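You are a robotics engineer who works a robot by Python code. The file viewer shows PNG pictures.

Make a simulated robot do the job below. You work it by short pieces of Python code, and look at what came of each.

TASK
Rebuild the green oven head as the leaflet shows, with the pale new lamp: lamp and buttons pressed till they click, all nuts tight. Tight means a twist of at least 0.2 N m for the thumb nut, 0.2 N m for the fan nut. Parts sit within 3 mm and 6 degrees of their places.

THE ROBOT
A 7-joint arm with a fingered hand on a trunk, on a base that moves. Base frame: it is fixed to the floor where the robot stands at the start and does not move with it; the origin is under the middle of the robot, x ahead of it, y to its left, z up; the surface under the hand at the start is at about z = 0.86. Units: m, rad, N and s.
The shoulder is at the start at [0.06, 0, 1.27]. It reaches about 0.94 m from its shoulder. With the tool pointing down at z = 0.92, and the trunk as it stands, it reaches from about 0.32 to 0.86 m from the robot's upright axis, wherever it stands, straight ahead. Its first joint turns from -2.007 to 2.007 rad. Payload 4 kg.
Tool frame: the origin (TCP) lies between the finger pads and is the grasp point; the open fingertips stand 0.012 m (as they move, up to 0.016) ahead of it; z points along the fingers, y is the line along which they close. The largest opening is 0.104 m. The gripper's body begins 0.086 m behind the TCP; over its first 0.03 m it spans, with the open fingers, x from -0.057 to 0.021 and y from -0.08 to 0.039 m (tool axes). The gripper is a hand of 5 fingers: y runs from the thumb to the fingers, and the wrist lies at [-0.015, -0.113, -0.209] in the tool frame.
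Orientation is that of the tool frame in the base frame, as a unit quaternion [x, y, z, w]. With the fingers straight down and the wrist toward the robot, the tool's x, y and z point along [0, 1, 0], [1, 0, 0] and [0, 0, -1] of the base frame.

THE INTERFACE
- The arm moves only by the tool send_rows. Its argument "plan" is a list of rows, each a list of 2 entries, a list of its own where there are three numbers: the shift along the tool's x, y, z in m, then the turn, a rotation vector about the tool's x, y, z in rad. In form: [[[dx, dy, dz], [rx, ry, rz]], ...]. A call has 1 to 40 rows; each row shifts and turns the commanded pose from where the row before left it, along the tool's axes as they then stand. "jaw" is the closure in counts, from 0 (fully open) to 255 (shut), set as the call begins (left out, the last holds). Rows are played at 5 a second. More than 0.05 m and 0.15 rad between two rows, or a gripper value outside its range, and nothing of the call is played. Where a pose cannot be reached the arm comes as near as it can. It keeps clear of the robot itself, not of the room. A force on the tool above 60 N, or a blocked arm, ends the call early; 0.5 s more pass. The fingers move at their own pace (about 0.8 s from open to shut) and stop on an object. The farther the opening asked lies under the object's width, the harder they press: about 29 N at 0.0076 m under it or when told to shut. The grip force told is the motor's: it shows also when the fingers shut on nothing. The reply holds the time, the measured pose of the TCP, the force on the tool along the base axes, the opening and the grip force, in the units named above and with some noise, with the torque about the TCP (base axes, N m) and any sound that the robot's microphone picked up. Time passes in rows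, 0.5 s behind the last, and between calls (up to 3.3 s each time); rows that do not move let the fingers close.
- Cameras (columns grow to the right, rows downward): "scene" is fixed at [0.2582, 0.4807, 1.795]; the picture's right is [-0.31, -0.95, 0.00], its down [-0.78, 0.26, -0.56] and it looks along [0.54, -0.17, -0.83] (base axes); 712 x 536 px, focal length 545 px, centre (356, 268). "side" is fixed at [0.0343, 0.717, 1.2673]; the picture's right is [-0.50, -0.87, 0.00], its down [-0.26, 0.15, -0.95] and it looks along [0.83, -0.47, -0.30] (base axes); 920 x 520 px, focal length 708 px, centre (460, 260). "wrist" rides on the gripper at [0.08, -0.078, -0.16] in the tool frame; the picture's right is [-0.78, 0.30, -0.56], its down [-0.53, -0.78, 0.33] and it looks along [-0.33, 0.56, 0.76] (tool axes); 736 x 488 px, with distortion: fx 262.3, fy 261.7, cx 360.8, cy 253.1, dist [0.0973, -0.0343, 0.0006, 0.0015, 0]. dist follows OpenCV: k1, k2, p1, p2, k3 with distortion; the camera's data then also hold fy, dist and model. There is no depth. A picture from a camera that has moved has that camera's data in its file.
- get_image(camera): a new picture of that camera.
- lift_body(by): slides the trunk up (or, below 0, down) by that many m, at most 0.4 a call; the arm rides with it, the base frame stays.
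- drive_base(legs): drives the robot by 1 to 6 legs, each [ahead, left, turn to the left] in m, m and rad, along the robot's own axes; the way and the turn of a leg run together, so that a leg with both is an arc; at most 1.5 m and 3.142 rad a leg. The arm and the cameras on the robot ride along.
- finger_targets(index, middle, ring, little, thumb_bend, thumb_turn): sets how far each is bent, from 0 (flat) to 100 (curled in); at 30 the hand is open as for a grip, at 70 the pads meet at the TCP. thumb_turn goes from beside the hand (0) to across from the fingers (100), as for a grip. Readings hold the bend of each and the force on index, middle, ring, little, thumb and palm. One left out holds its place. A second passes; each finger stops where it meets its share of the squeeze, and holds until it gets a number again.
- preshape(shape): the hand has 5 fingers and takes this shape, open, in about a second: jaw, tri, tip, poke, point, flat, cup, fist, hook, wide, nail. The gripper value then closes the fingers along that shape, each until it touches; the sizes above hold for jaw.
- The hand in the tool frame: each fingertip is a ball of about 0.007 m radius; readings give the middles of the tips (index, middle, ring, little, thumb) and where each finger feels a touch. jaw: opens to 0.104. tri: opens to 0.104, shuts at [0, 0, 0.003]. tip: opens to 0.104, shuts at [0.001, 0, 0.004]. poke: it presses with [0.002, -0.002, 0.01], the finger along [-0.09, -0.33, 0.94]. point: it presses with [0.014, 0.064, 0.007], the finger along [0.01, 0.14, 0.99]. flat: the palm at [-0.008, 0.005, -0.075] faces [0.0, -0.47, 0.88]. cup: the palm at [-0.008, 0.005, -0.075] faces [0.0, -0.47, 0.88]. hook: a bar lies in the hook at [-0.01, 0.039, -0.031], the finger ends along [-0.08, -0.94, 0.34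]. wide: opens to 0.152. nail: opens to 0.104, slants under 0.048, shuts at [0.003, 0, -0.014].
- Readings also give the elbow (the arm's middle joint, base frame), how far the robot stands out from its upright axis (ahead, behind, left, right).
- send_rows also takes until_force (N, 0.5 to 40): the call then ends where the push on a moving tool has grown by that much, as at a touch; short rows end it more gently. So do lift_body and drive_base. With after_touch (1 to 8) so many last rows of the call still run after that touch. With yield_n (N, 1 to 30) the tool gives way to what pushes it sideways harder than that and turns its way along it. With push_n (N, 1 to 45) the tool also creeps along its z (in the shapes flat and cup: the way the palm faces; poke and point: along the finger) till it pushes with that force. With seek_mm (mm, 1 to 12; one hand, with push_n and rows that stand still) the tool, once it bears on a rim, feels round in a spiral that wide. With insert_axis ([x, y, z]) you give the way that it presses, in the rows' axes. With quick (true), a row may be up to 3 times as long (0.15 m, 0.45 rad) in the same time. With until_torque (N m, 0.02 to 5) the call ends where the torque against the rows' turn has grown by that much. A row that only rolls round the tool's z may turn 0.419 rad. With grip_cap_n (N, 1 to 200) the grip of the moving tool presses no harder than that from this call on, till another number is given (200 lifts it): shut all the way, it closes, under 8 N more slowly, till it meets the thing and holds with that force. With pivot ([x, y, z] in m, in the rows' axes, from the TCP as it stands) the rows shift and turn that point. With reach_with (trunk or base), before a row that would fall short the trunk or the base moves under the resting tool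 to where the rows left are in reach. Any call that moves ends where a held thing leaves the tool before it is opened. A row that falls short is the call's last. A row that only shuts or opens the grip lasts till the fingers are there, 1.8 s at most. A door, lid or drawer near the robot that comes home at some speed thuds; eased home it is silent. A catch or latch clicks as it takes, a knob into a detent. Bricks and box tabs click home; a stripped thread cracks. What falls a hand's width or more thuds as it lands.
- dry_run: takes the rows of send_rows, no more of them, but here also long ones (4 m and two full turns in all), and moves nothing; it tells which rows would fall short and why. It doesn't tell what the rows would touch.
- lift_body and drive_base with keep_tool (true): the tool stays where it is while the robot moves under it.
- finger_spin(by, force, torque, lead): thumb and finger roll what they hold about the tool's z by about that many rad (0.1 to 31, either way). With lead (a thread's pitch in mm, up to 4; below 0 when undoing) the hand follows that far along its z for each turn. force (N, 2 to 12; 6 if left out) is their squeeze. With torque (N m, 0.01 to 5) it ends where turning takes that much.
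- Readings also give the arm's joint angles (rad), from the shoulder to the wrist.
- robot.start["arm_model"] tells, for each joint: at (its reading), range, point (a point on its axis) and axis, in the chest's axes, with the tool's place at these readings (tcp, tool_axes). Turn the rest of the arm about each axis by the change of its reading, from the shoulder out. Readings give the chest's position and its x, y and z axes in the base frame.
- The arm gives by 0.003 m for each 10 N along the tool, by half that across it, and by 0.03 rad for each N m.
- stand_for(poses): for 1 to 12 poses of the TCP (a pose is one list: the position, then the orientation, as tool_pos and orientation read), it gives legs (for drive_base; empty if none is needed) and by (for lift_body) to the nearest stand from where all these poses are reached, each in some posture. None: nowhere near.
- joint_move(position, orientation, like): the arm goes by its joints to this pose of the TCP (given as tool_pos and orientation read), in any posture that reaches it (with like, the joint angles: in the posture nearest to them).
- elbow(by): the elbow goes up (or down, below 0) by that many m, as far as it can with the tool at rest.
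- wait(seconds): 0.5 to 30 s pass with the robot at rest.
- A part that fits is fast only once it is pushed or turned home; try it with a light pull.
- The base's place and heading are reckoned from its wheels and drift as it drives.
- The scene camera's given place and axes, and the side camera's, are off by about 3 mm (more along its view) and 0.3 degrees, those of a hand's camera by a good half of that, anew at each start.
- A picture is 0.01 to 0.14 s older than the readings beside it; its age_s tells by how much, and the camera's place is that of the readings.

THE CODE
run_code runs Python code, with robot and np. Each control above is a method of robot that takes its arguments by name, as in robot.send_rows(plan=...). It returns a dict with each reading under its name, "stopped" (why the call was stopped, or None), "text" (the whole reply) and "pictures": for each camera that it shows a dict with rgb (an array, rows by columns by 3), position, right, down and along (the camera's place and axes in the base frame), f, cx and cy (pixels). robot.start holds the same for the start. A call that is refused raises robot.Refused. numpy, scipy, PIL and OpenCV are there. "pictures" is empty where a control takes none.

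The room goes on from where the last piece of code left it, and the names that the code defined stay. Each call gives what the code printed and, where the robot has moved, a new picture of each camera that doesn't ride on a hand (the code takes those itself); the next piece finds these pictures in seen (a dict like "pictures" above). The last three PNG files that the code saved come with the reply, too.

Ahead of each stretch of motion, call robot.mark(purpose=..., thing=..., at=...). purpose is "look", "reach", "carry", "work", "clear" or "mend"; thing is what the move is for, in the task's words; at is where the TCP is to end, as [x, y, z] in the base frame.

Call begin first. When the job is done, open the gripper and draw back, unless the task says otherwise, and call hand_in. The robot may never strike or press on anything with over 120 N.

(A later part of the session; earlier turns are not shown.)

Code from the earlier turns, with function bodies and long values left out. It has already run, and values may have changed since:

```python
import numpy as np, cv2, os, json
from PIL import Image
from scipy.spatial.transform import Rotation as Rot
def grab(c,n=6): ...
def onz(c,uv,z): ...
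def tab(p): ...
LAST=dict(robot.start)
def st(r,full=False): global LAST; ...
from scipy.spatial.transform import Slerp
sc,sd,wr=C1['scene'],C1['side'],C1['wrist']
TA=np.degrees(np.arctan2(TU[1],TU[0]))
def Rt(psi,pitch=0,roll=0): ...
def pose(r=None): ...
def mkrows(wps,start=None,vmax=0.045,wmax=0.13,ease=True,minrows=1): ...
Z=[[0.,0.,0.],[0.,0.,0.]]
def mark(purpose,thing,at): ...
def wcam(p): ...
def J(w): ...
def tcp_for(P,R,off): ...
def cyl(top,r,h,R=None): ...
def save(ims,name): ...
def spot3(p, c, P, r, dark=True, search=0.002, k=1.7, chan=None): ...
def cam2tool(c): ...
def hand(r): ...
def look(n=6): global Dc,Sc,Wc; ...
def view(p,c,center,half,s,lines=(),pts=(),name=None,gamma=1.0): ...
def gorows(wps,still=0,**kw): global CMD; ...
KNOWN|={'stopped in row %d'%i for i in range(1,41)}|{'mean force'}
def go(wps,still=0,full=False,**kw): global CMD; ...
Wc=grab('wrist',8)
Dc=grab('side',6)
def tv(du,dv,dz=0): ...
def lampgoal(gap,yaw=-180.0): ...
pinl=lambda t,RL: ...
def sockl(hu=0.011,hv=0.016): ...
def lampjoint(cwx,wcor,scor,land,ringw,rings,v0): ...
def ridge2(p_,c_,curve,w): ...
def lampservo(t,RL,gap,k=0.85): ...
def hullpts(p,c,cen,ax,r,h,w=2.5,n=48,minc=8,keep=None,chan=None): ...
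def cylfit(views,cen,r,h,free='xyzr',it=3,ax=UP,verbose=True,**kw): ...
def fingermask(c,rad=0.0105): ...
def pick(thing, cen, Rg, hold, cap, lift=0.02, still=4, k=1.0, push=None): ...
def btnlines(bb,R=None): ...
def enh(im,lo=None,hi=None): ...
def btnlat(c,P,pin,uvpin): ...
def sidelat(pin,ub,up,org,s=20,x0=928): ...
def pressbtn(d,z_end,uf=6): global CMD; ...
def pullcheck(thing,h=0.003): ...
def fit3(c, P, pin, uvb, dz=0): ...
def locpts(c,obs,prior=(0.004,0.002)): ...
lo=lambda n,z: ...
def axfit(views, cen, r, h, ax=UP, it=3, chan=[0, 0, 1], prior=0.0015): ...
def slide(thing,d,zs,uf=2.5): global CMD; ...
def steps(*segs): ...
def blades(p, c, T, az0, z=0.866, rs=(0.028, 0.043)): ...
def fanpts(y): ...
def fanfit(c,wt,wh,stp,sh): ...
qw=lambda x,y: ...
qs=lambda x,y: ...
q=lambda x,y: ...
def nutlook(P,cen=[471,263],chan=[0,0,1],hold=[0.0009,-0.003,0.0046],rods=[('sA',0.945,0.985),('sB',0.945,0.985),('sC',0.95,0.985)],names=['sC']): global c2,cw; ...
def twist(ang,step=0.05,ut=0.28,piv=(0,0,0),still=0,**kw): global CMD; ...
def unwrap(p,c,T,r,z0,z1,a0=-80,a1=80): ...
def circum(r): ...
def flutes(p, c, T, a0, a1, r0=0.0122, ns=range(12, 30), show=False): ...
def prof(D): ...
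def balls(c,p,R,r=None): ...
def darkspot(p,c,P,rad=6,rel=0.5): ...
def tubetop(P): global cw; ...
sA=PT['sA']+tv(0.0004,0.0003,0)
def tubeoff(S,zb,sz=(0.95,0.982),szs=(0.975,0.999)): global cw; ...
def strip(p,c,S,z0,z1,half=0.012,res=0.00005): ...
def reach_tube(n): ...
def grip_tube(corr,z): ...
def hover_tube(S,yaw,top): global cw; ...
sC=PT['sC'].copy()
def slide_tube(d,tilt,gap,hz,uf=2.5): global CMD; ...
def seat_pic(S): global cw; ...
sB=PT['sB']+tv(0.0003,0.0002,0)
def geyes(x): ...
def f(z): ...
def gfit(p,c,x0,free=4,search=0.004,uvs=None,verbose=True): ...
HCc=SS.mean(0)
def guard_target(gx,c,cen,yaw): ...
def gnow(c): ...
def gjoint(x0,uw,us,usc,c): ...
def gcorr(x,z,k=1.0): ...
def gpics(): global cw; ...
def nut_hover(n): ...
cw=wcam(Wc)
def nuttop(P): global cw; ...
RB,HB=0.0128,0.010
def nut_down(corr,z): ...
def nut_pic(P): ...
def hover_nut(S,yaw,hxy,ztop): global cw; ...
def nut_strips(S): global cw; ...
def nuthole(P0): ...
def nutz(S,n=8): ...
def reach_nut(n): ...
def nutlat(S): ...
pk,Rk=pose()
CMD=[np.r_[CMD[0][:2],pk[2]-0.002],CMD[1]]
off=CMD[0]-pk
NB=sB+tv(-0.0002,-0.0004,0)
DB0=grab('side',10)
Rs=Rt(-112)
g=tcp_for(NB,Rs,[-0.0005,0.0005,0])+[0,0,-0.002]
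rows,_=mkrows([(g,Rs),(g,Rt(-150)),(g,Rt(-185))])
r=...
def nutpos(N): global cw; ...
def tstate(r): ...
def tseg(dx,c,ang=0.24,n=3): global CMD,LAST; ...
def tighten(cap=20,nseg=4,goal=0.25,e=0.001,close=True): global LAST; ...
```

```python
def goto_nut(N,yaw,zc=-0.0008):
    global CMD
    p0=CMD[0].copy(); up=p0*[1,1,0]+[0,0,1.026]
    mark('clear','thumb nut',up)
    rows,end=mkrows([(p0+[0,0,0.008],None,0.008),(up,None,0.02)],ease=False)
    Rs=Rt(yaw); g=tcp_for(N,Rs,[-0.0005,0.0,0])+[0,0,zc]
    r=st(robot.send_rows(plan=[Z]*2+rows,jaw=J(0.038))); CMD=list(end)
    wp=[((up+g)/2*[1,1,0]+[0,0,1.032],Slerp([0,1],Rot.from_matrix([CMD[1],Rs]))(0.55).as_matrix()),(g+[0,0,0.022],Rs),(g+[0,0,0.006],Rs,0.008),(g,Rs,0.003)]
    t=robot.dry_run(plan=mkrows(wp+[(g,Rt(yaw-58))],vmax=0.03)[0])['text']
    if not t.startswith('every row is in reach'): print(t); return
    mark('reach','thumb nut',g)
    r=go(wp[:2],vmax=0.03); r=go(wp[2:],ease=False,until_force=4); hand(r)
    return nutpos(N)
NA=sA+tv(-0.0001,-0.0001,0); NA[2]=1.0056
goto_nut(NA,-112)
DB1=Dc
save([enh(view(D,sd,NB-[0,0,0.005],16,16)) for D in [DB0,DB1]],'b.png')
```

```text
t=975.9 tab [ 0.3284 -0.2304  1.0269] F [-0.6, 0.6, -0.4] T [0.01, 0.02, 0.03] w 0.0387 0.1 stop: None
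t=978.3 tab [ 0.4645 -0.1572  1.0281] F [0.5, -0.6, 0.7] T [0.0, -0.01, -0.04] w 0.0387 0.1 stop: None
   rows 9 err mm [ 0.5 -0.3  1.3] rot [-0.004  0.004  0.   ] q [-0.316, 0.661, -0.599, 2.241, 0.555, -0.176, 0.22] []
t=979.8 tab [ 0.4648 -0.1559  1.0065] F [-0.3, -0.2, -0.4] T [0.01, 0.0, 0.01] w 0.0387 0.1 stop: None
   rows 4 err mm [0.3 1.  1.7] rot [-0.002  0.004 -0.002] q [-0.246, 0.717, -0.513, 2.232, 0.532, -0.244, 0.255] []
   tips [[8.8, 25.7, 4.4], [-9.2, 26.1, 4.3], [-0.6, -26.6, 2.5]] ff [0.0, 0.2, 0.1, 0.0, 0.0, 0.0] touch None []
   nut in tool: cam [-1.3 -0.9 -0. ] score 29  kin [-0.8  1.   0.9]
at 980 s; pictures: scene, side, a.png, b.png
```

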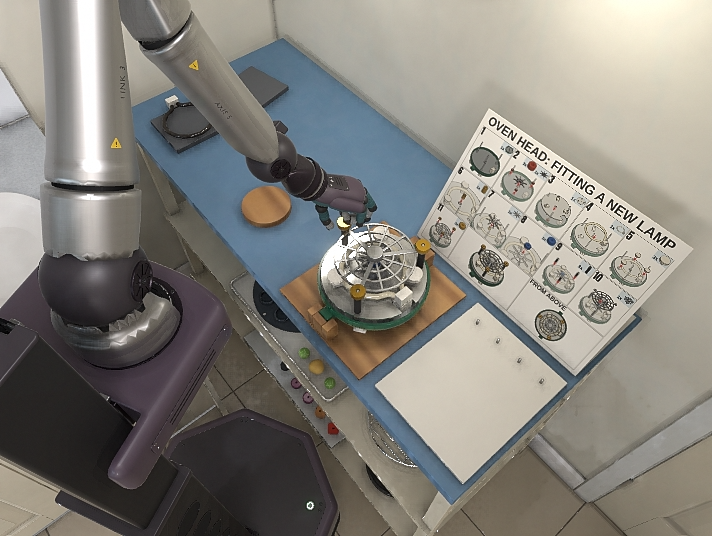

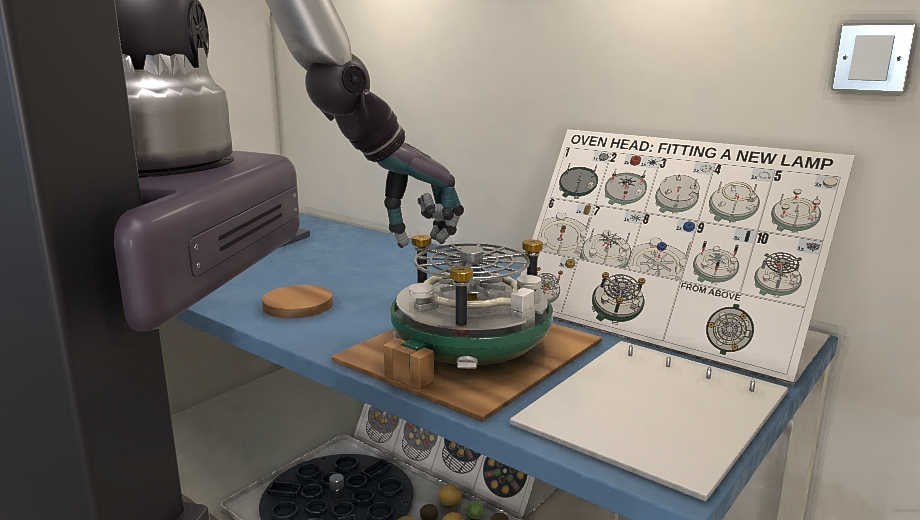

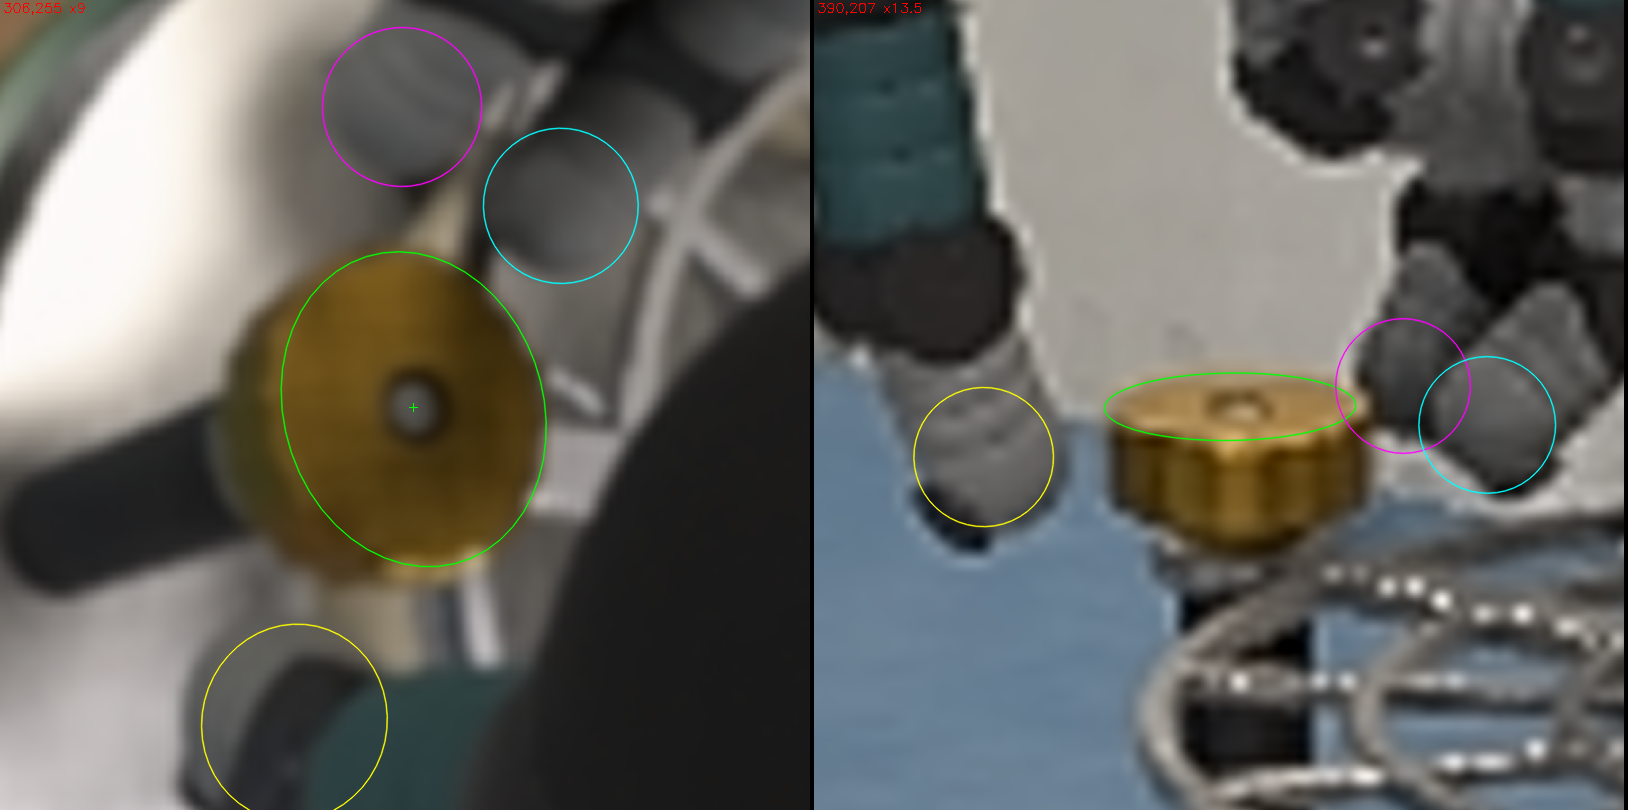

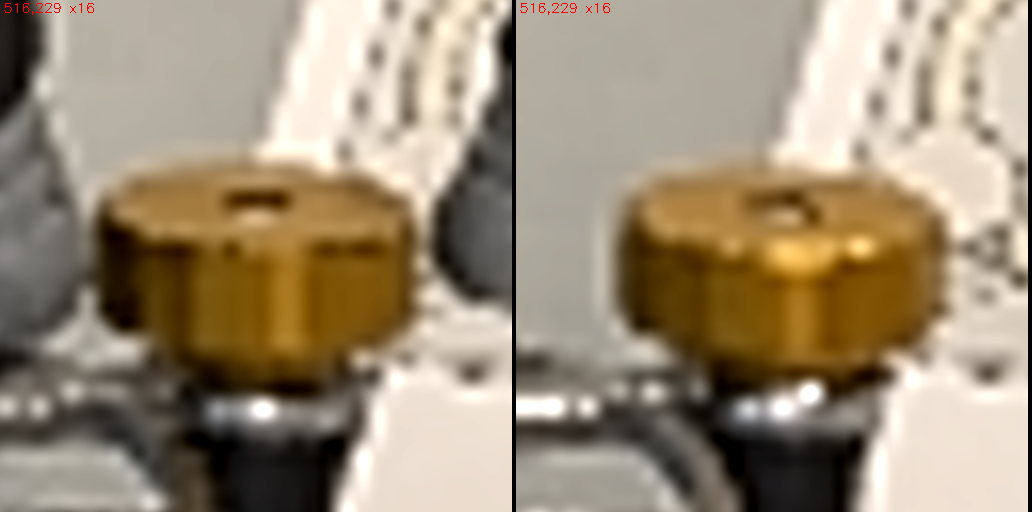

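```python
DA0=Dc
mark('work','thumb nut',pose()[0]-[0,0,0.001])
r=gorows([(CMD[0]-[0,0,0.0012],None)],still=2,jaw=255,grip_cap_n=20)
h=tighten(cap=20,nseg=4,goal=0.27,close=False)
```

```text
t=980.9 tab [ 0.4647 -0.1564  1.0062] F [-0.5, -0.8, 0.5] T [-0.02, 0.02, 0.02] w 0.0203 9.6 stop: None
   err mm [0.4 0.6 2.6] rot [-0.004  0.004 -0.002] q [-0.244, 0.719, -0.513, 2.231, 0.532, -0.246, 0.257] []
t=980.9 yaw -112 torque 0.018 F tool [-0.5  0.8 -0.5] nut [-2.  -1.1] tips x [ 9.2 -8.1 -0.2] z [3.5 4.  2.6] phi [ 34. -18.   5.] ff [1.5 0.3 0.3] tcp [ 0.4647 -0.1564  1.0062]  []
t=982.1 yaw -126 torque 0.134 F tool [ 6.1 -1.5 -0.2] nut [-2.2 -0.2] tips x [ 8.5 -7.7 -2.8] z [3.2 4.5 2.7] phi [ 39. -19.  -2.] ff [ 8.6 10.7 17.7] tcp [ 0.4643 -0.1564  1.0048]  []
t=983.2 yaw -139 torque 0.118 F tool [ 4.5 -3.6 -1.1] nut [-2.7  0.3] tips x [  9.8 -11.4  -1.9] z [2.7 4.  2.7] phi [ 47. -31.   3.] ff [12.2  9.6 17.8] tcp [ 0.464  -0.1567  1.0054]  []
t=984.5 yaw -153 torque 0.364 F tool [ 5.7 -2.1  0.1] nut [-1.3 -0.2] tips x [ 9.4 -8.5 -4.4] z [3.3 4.9 2.5] phi [ 40. -26. -11.] ff [17.7 10.7 20.2] tcp [ 0.4634 -0.1568  1.0054]  []
at 984 s; pictures: scene, side
```

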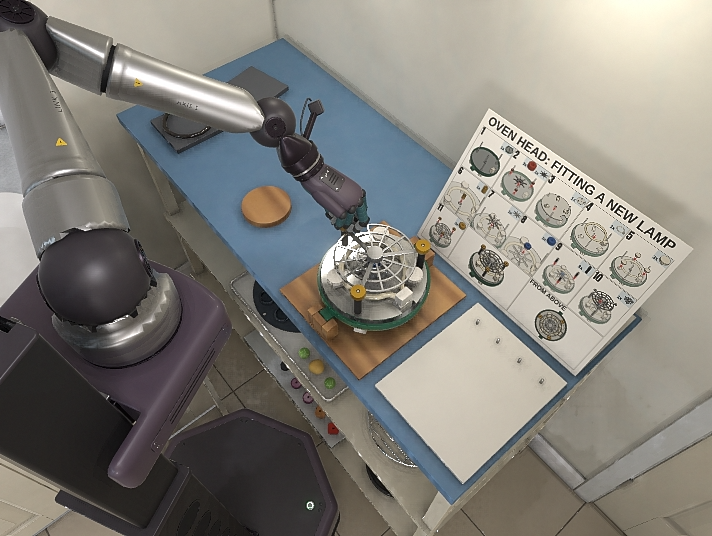

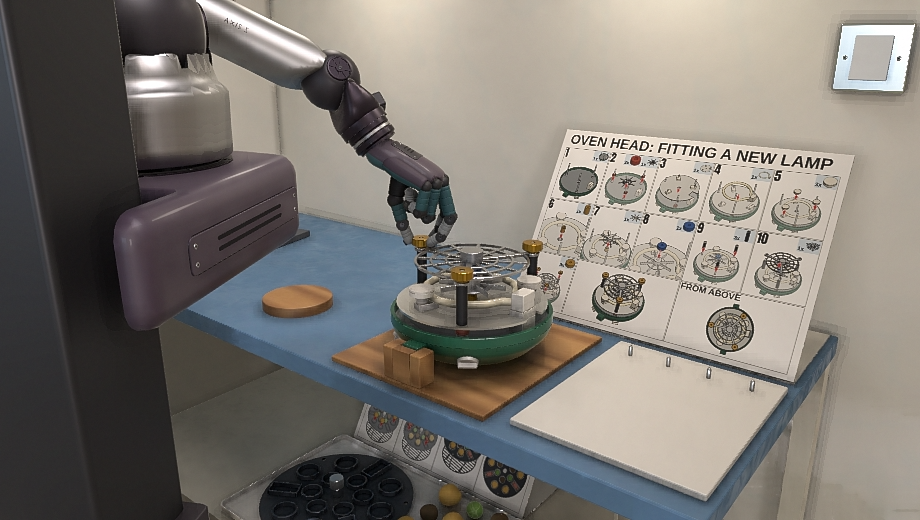

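```python
for i in range(3):
    r=robot.get_image(camera='wrist')
    if 'wrist_torque' in r: tstate(r)
    else: print(list(r.keys())); break
```

```text
['stopped', 'text', 'taken', 'pictures']
at 984 s; pictures: none, as the robot has not moved
```

```python
r=robot.wait(seconds=0.5); LAST=r; tstate(r); print(r['text'][:260])
```

```text
t=985.0 yaw -153 torque 0.345 F tool [ 5.7 -3.   0.4] nut [-1.7 -0. ] tips x [ 9.4 -9.9 -2.3] z [3.3 4.6 1.9] phi [ 41. -29.  -2.] ff [17.4  9.4 20.5] tcp [ 0.4637 -0.1553  1.005 ]  []
time: 985.0
tool_pos: [0.8798, 0.3013, 1.005]
orientation: [0.938, -0.347, 0.0, 0.001]
ft_force: [6.3, -1.4, -0.4]
mean force: [5.72, -2.11, 0.06]
wrist_torque: [-0.06, -0.03, 0.34]
grip_width: 0.0161
finger_force: 19.9
shape: tri
bend: [66.0, 64.0, 100.0, 100
at 985 s; pictures: scene, side
```

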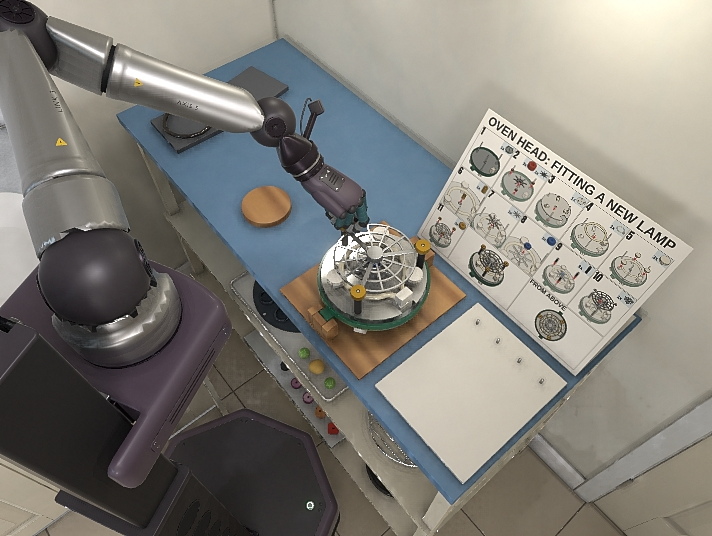

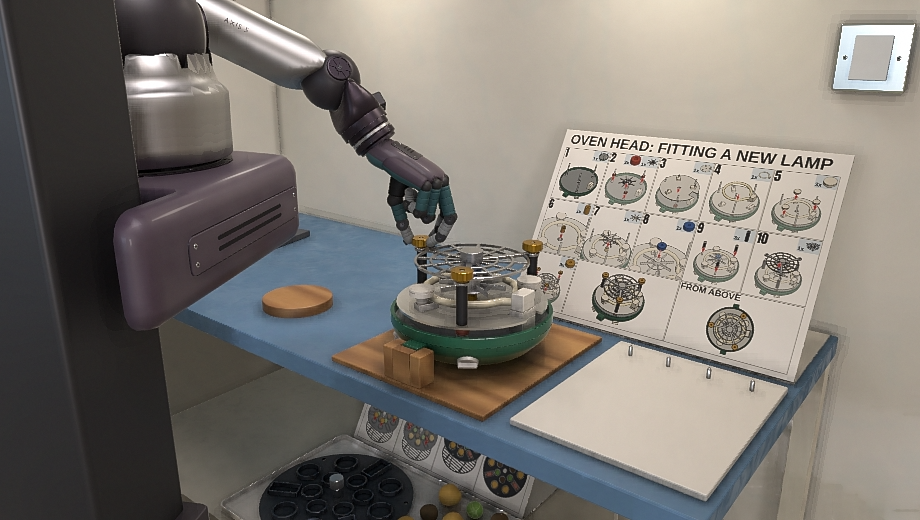

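```python
NC=sC+tv(-0.0002,-0.0002,0); NC[2]=1.006
goto_nut(NC,-122,zc=-0.0018)
```

```text
t=988.6 tab [ 0.4576 -0.1554  1.0281] F [0.3, -0.6, 0.0] T [0.01, 0.01, 0.0] w 0.039 0.0 stop: None
t=990.2 tab [ 0.3291 -0.0824  1.0273] F [-0.9, -0.5, 0.3] T [-0.01, 0.0, 0.0] w 0.039 0.1 stop: None
   rows 6 err mm [-1.  -3.2  1.1] rot [-0.002  0.002 -0.001] q [0.204, 0.536, -0.457, 2.478, 0.201, -0.41, 0.311] []
t=992.5 tab [ 0.3307 -0.0802  1.0054] F [0.8, 0.5, 0.5] T [0.01, -0.03, 0.01] w 0.039 0.0 stop: None
   rows 4 err mm [-0.4 -0.6  1.2] rot [-0.002  0.004 -0.003] q [0.243, 0.632, -0.405, 2.468, 0.19, -0.492, 0.356] []
   tips [[9.1, 25.9, 4.2], [-9.3, 26.1, 4.7], [-1.0, -28.5, 2.3]] ff [0.0, 0.0, 0.0, 0.0, 0.0, 0.0] touch None []
   nut in tool: cam [-1.5 -2.1 -0.8] score 19  kin [-0.2 -0.6 -0.6]
at 993 s; pictures: scene, side, a.png
```

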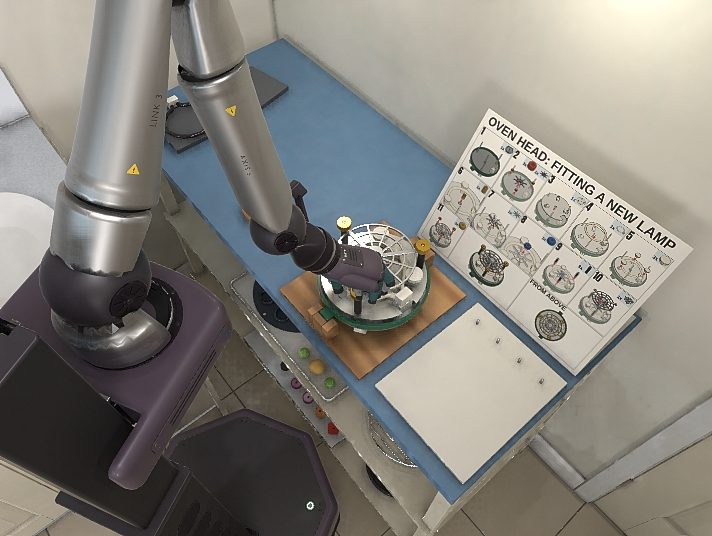

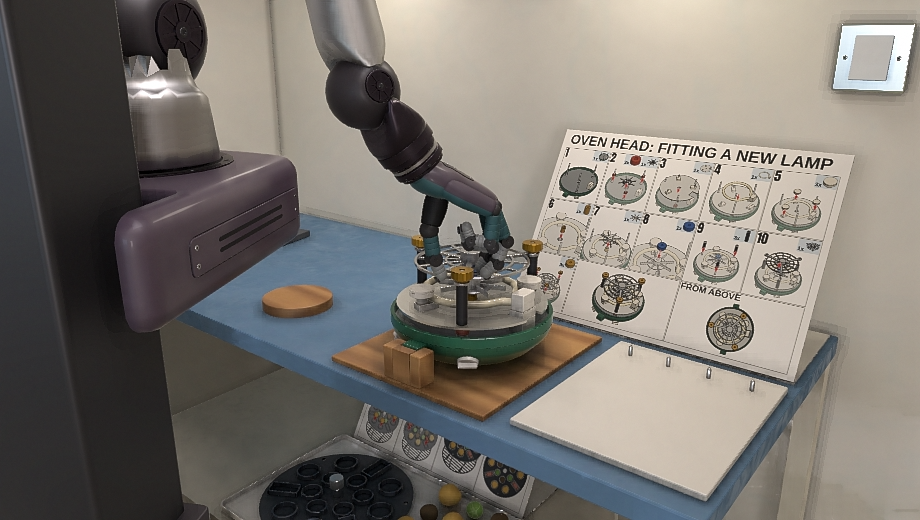

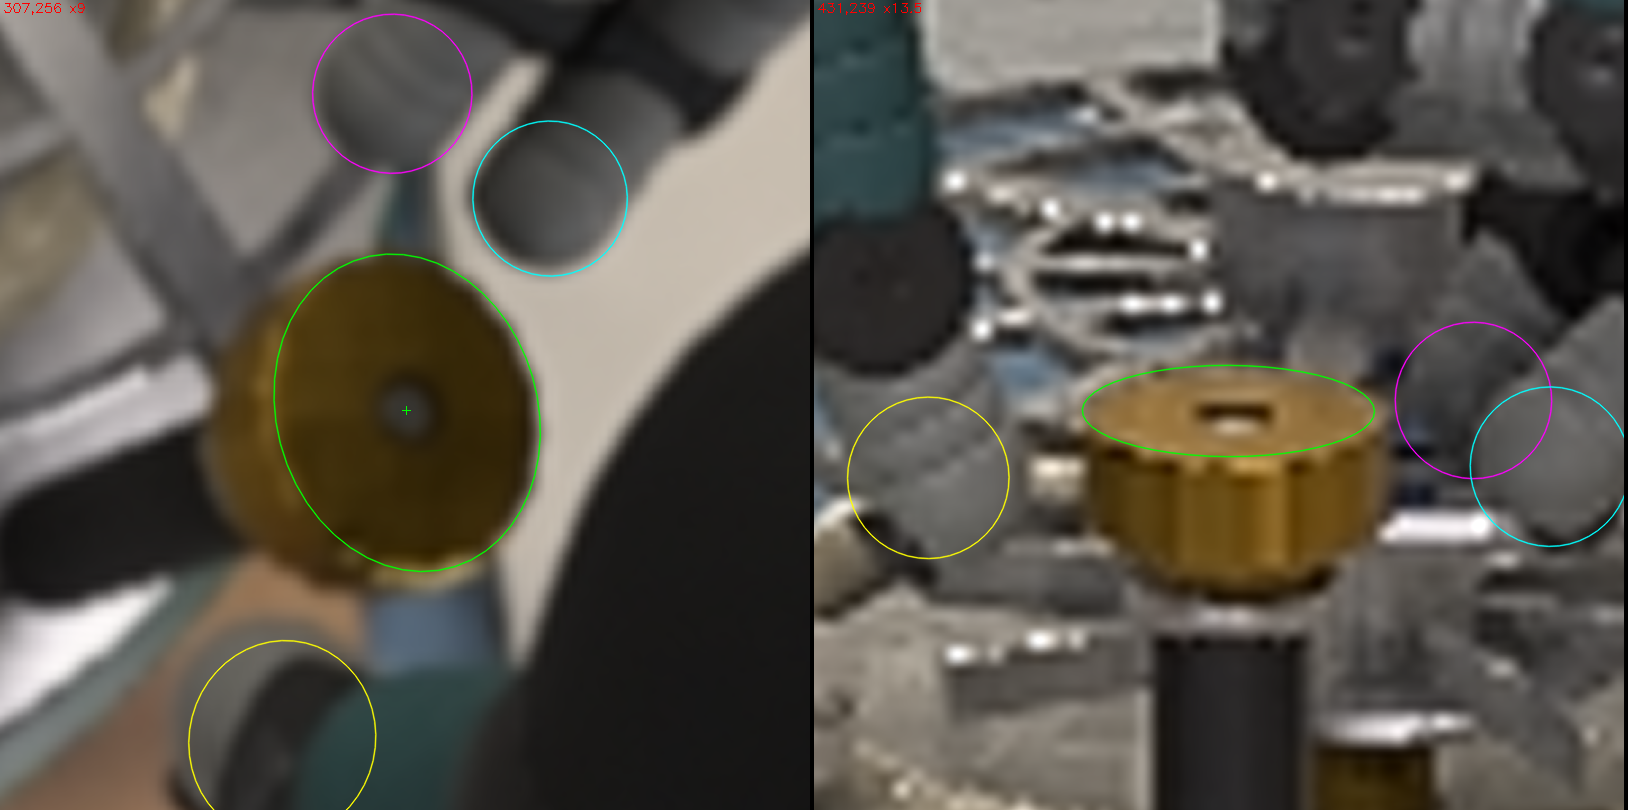

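```python
DC0=Dc
mark('work','thumb nut',pose()[0])
r=gorows([(CMD[0]+CMD[1]@np.array([-0.0002,-0.0008,0]),None)],still=3,jaw=255,grip_cap_n=20)
h=tighten(cap=20,nseg=4,goal=0.27,close=False)
```

```text
t=994.5 tab [ 0.3326 -0.0804  1.0043] F [2.3, -1.3, -0.3] T [0.0, 0.0, -0.01] w 0.0182 13.7 stop: None
   err mm [ 1.6 -0.9  0.1] rot [-0.002  0.004 -0.005] q [0.239, 0.634, -0.405, 2.47, 0.194, -0.496, 0.358] []
t=994.5 yaw -122 torque -0.009 F tool [2.5 0.9 0.3] nut [-0.6 -0.7] tips x [ 9.6 -8.8  0.8] z [3.9 3.4 3.1] phi [ 37. -29.   5.] ff [ 6.   6.8 11.9] tcp [ 0.3326 -0.0804  1.0043]  []
t=995.9 yaw -135 torque 0.149 F tool [5.8 0.3 0.2] nut [-2.2  0.1] tips x [ 8.6 -9.1 -0.4] z [3.6 3.6 1.7] phi [ 39. -24.   6.] ff [ 8.4 11.1 16.8] tcp [ 0.332  -0.0806  1.0056]  []
t=996.9 yaw -149 torque 0.185 F tool [ 7.   0.  -0.2] nut [-2.9  0.6] tips x [  8.6 -10.5  -2.5] z [3.6 3.9 1.8] phi [ 42. -26.   1.] ff [ 8.5 12.6 17.5] tcp [ 0.3318 -0.0807  1.0058]  []
t=998.1 yaw -163 torque 0.183 F tool [ 5.6 -2.1 -0.1] nut [-2.4  0.3] tips x [ 9.1 -9.6 -2.5] z [3.7 3.6 1.8] phi [ 43. -25.  -0.] ff [14.4 10.  17.9] tcp [ 0.3302 -0.0798  1.0052]  []
t=999.3 yaw -176 torque 0.287 F tool [ 5.4 -4.1  0.7] nut [-0.5 -0.8] tips x [  9.6 -10.   -2.9] z [4.1 2.7 3.3] phi [ 36. -33.  -8.] ff [15.3  9.  18.9] tcp [ 0.3303 -0.0798  1.0066]  []
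at 999 s; pictures: scene, side
```

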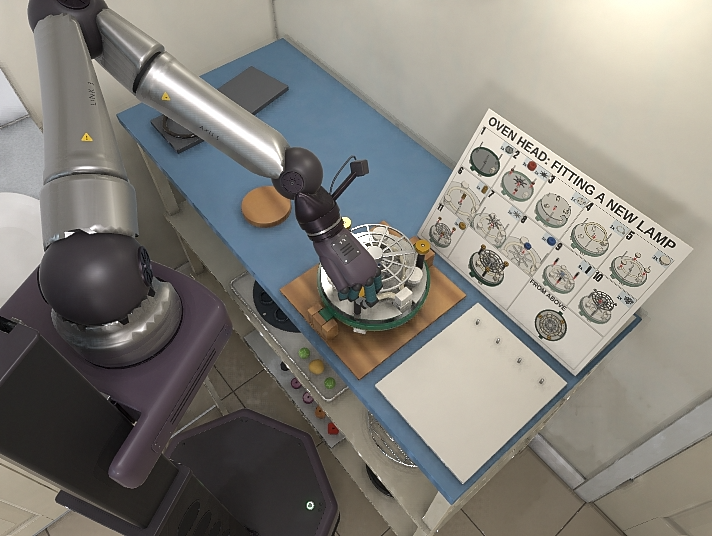

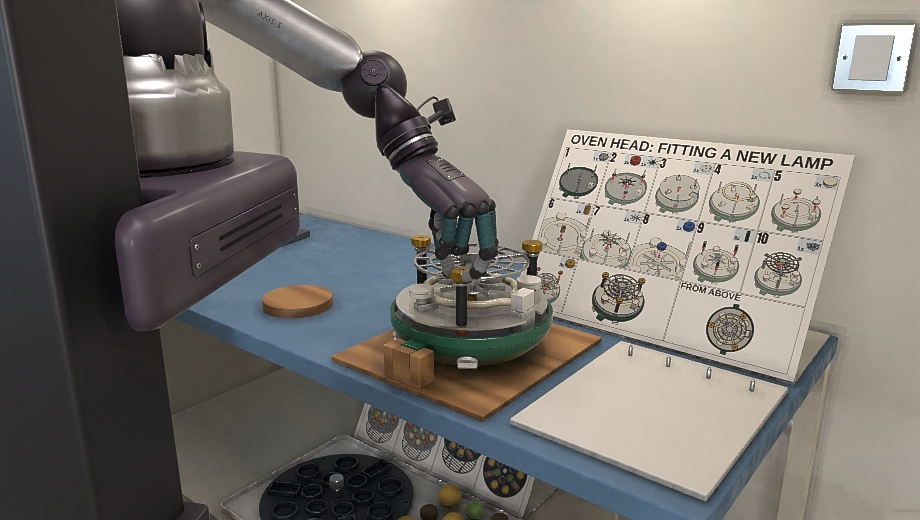

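```python
r=robot.wait(seconds=0.5); LAST=r; tz=tstate(r)[0]
```

```text
t=999.8 yaw -176 torque 0.276 F tool [ 5.3 -3.2  1.3] nut [-0.5 -0.9] tips x [  9.6 -10.   -2. ] z [4.1 2.7 2.7] phi [ 35. -33.  -5.] ff [15.6  8.9 18.4] tcp [ 0.3303 -0.0794  1.0066]  []
at 1000 s; pictures: scene, side
```

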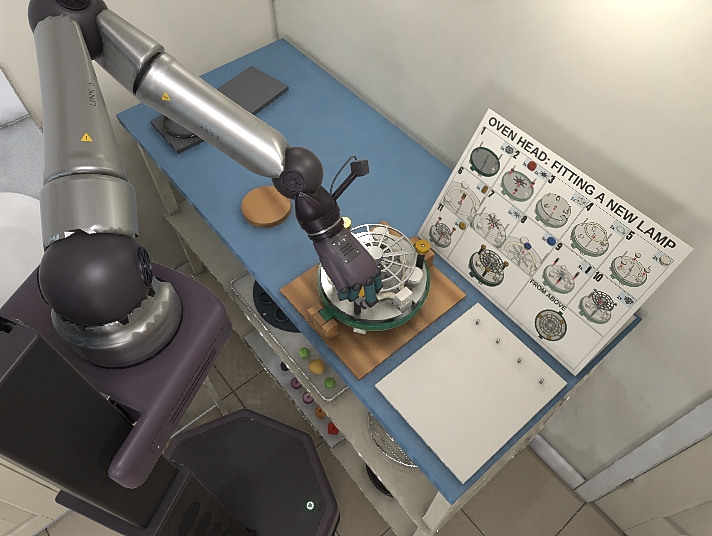

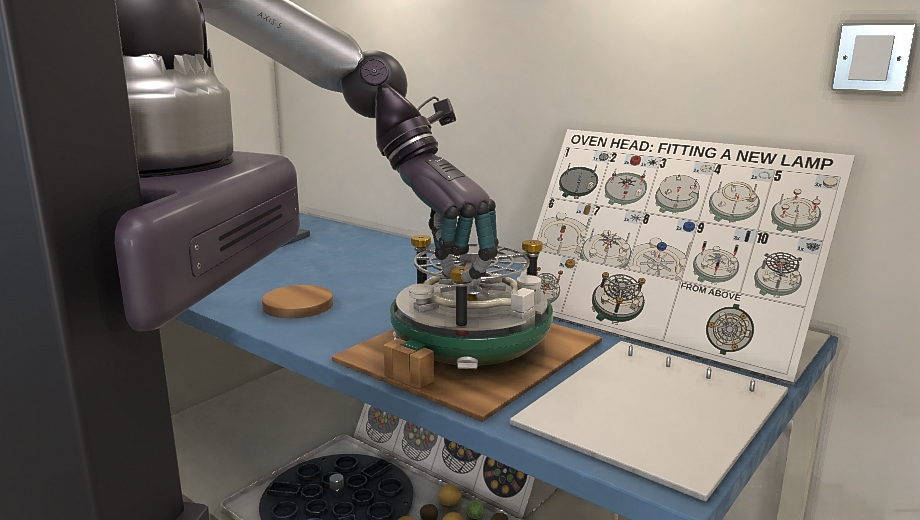

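```python
p0=CMD[0].copy(); up=p0*[1,1,0]+[0,0,1.15]
rows,end=mkrows([(p0+[0,0,0.012],None,0.008),(up,None,0.035)],ease=False)
t=robot.dry_run(plan=rows)['text']; assert t.startswith('every row is in reach'),t
mark('clear','oven head',up)
r=st(robot.send_rows(plan=[Z]*2+rows,jaw=J(0.06))); CMD=list(end); hand(r)
look(10); cw=wcam(Wc)
Image.fromarray(view(Wc,cw,HCc*[1,1,0]+[0,0,0.96],(150,150),4)).save('a.png')
save([view(Dc,sd,HCc*[1,1,0]+[0,0,0.945],(105,85),6)],'b.png')
save([view(Sc,sc,HCc*[1,1,0]+[0,0,0.95],(75,75),6),view(Sc,sc,[548,325],(25,25),14),view(Dc,sd,[618,295],(35,35),8)],'c.png')
```

```text
t=1004.6 tab [ 0.326  -0.0756  1.1536] F [-0.1, 0.5, -0.4] T [-0.02, 0.01, -0.01] w 0.0605 0.1 stop: None
   tips [[9.3, 37.0, 3.9], [-9.4, 36.4, 4.1], [0.3, -38.6, 2.7]] ff [0.0, 0.0, 0.0, 0.0, 0.0, 0.1] touch None []
at 1005 s; pictures: scene, side, a.png, b.png
```

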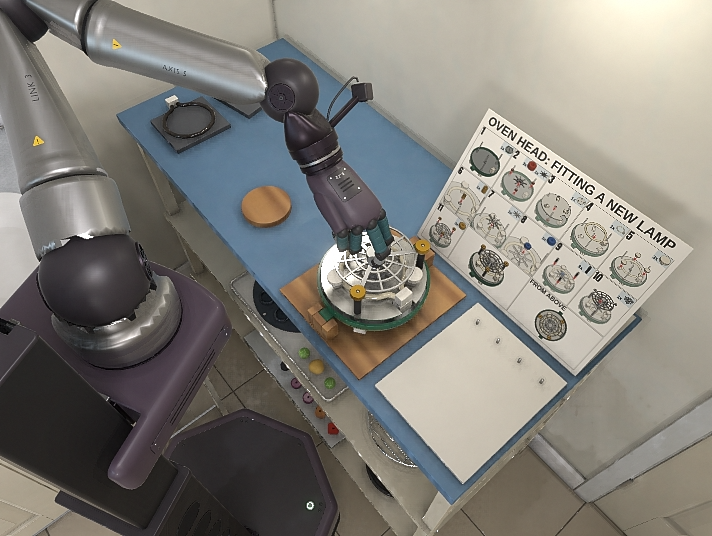

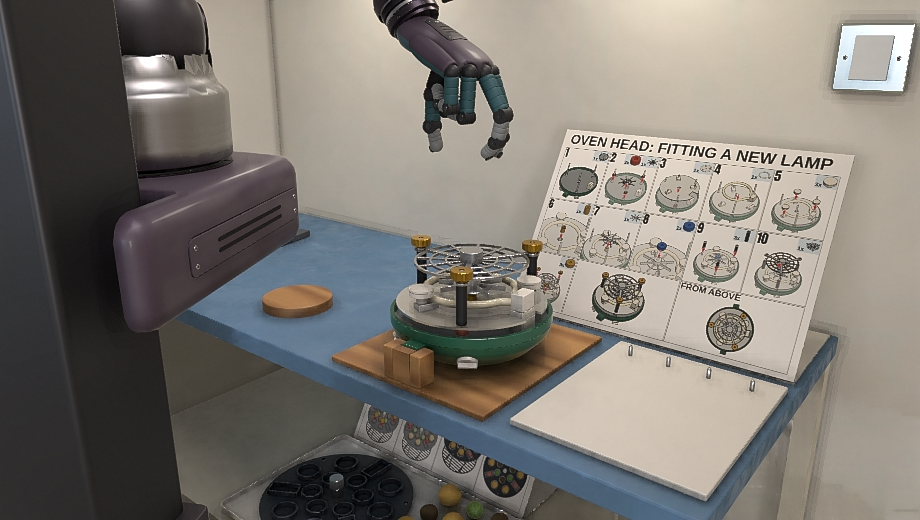

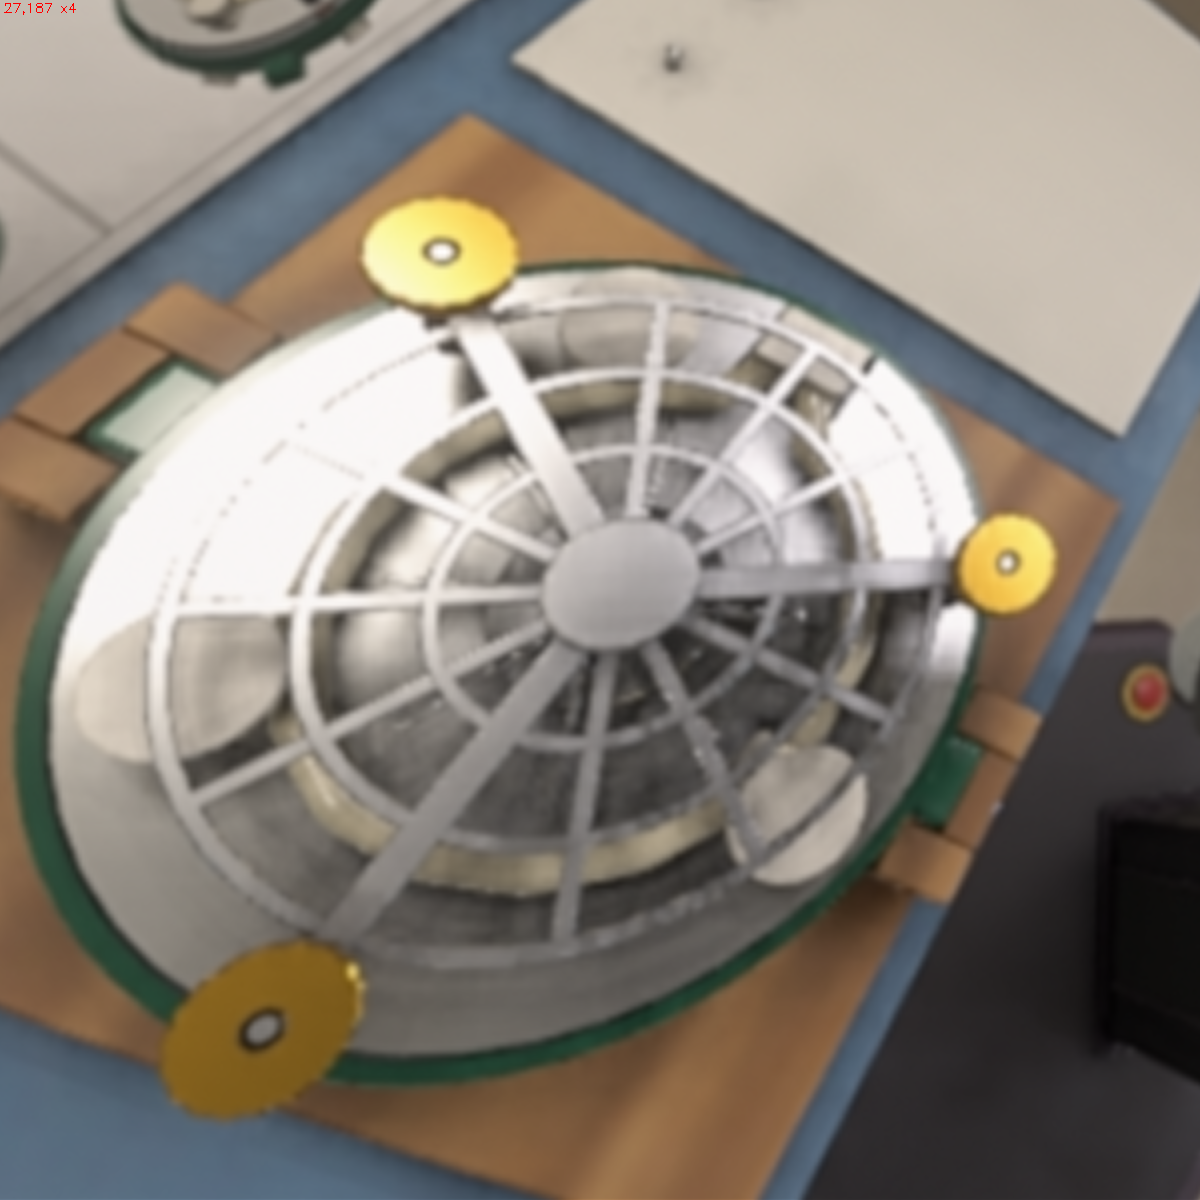

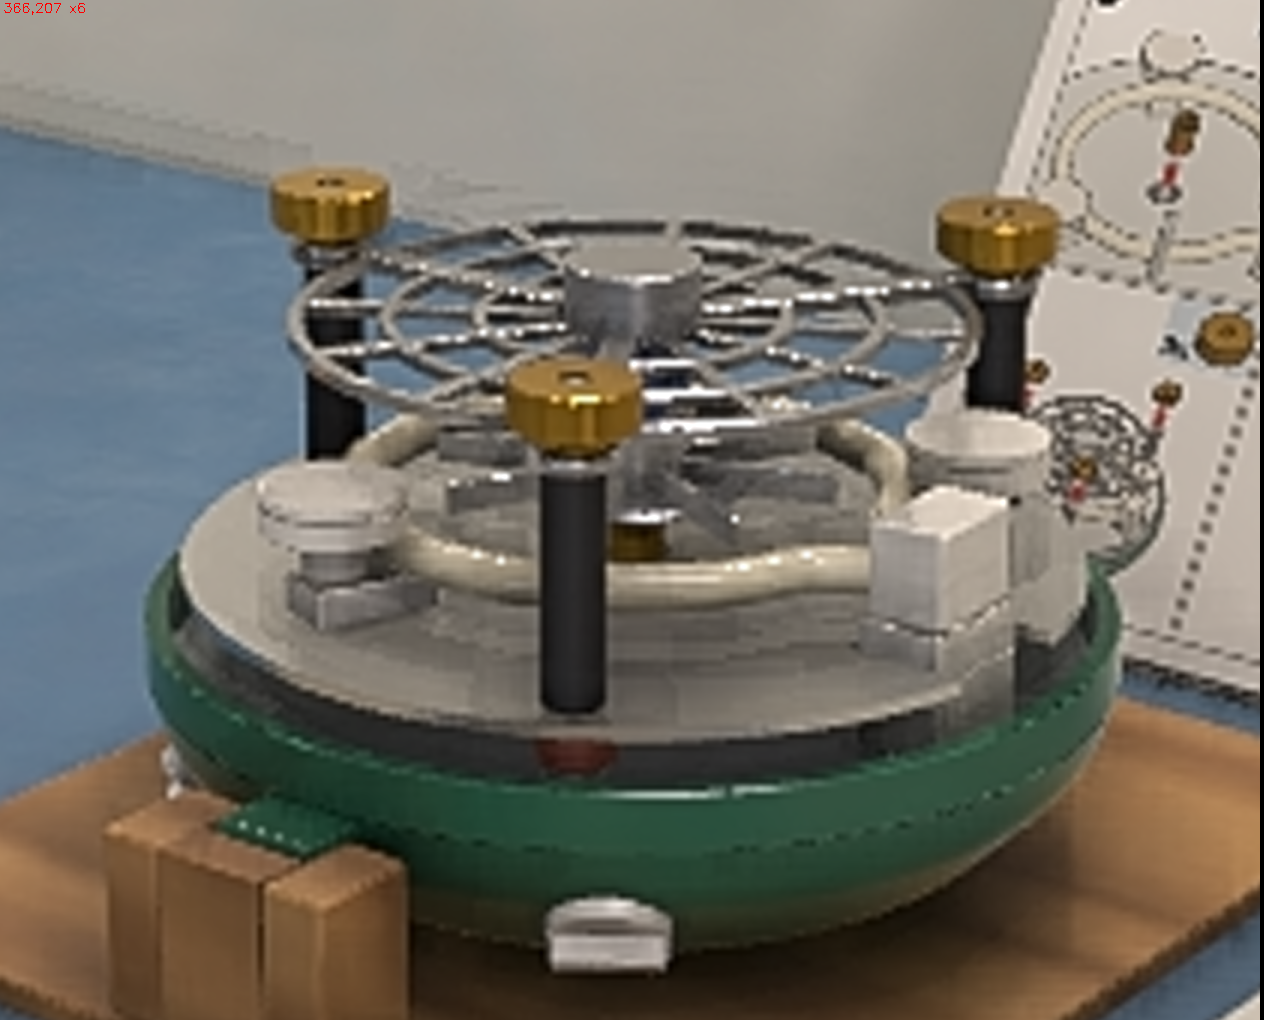

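```python
names=sorted([k for k in globals() if k.startswith('Dt') and isinstance(globals()[k],dict)],key=lambda s:int(s[2:]) if s[2:].isdigit() else -1); print(names)
out=[]
for k in names:
    D=globals()[k]; im,hx=prof(D)
    M=np.float32([[1,0,150-hx],[0,1,-170]]); c=cv2.warpAffine(im.astype(np.float32),M,(300,190))
    o=np.ascontiguousarray(np.clip((c-[0,10,30])*2.2,0,255).astype(np.uint8)); cv2.putText(o,k,(3,14),0,0.5,(255,0,0),1); out.append(o)
while len(out)%3: out.append(np.zeros_like(out[0]))
n=len(out)//3
Image.fromarray(cv2.resize(np.hstack([np.vstack(out[i*n:(i+1)*n]) for i in range(3)]),None,fx=1.6,fy=1.6)).save('a.png')
save([enh(view(D,sd,NC-[0,0,0.005],18,16)) for D in [DC0,Dc]],'b.png')
```

```text
['Dt0', 'Dt1', 'Dt2', 'Dt3', 'Dt4', 'Dt5', 'Dt6', 'Dt7', 'Dt8', 'Dt9', 'Dt10']
at 1005 s; pictures: a.png, b.png
```

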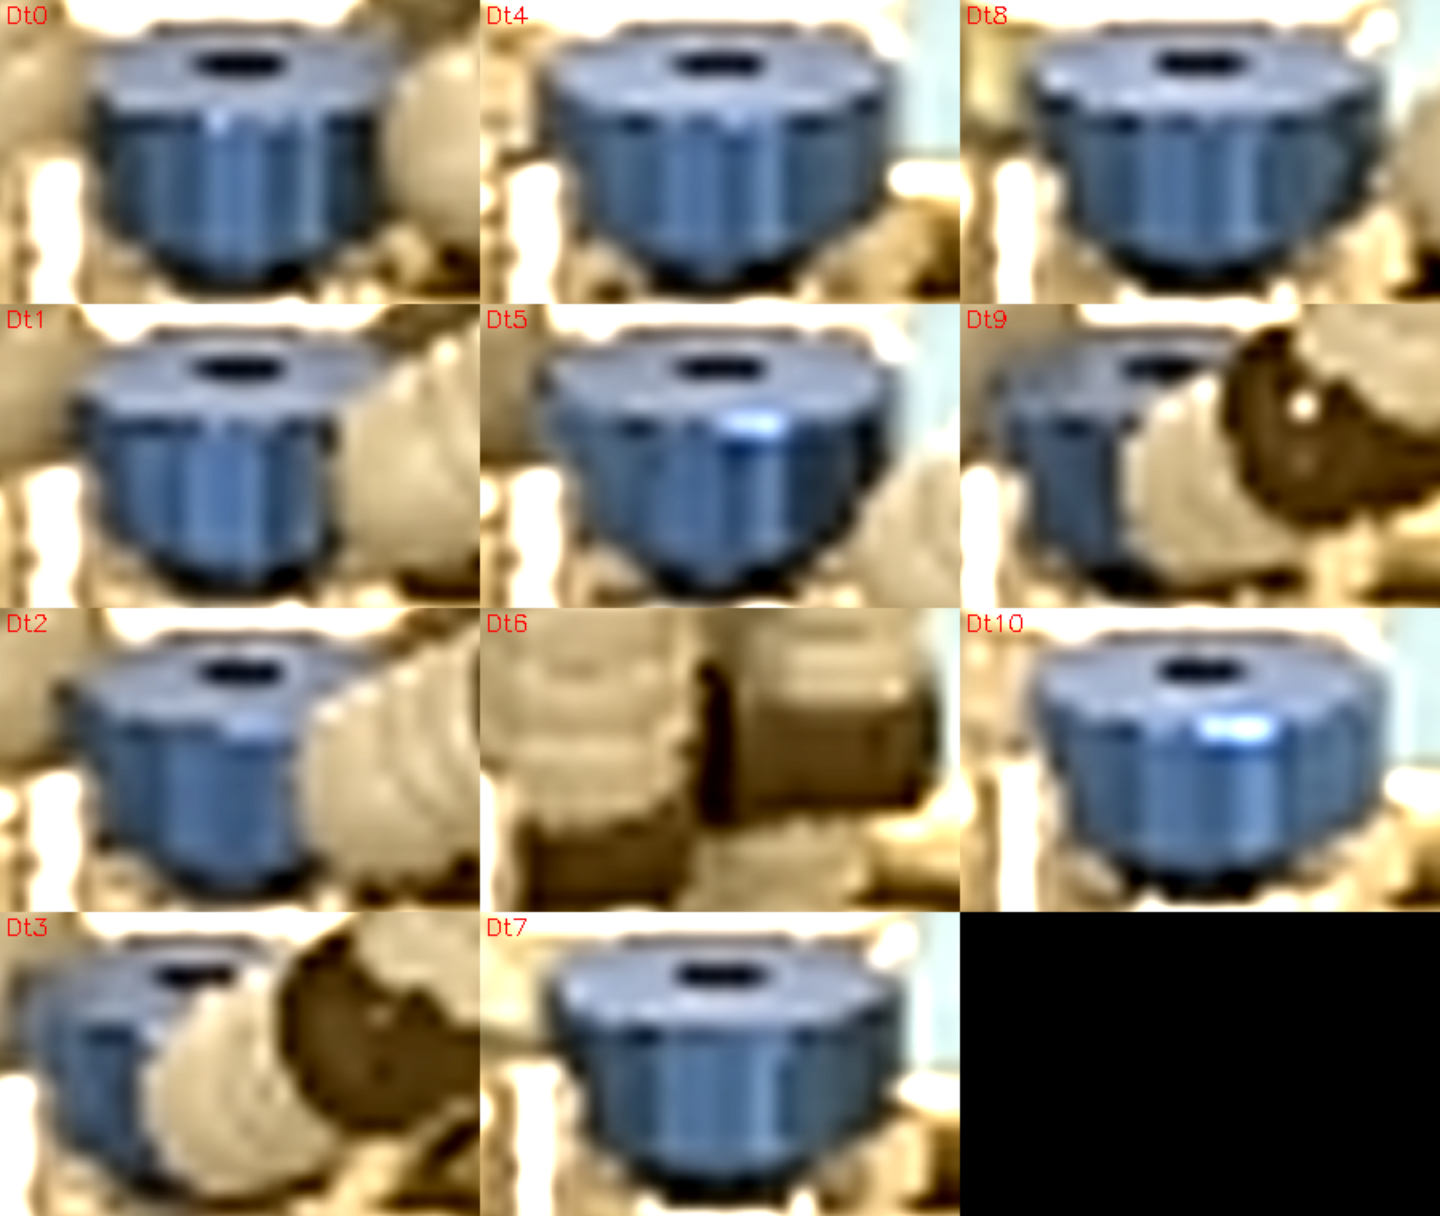

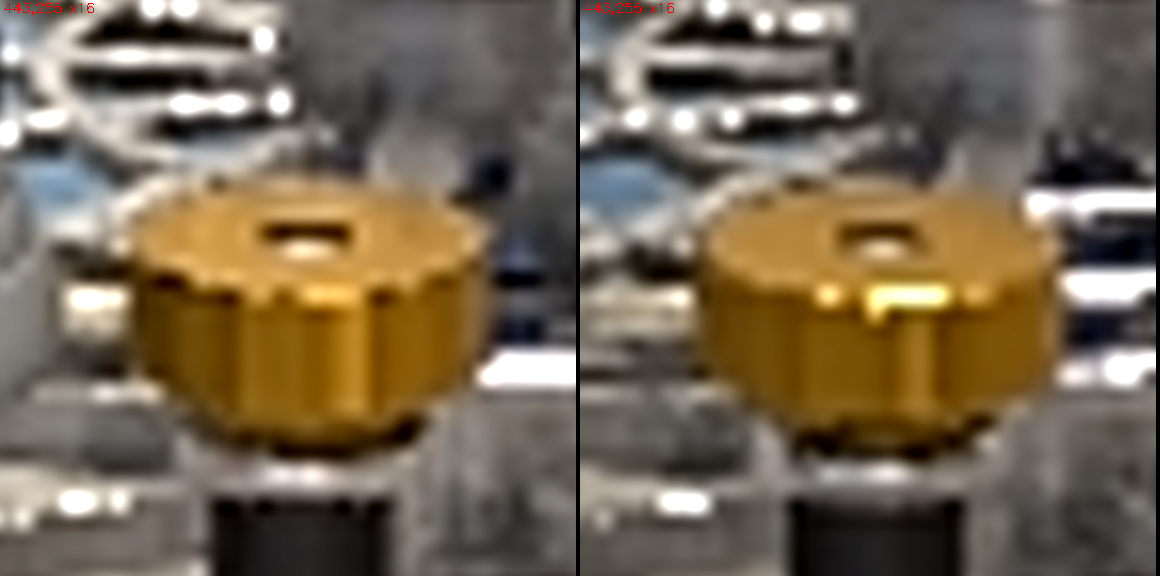

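Request:
hand_in()

```text
Handed in.
```

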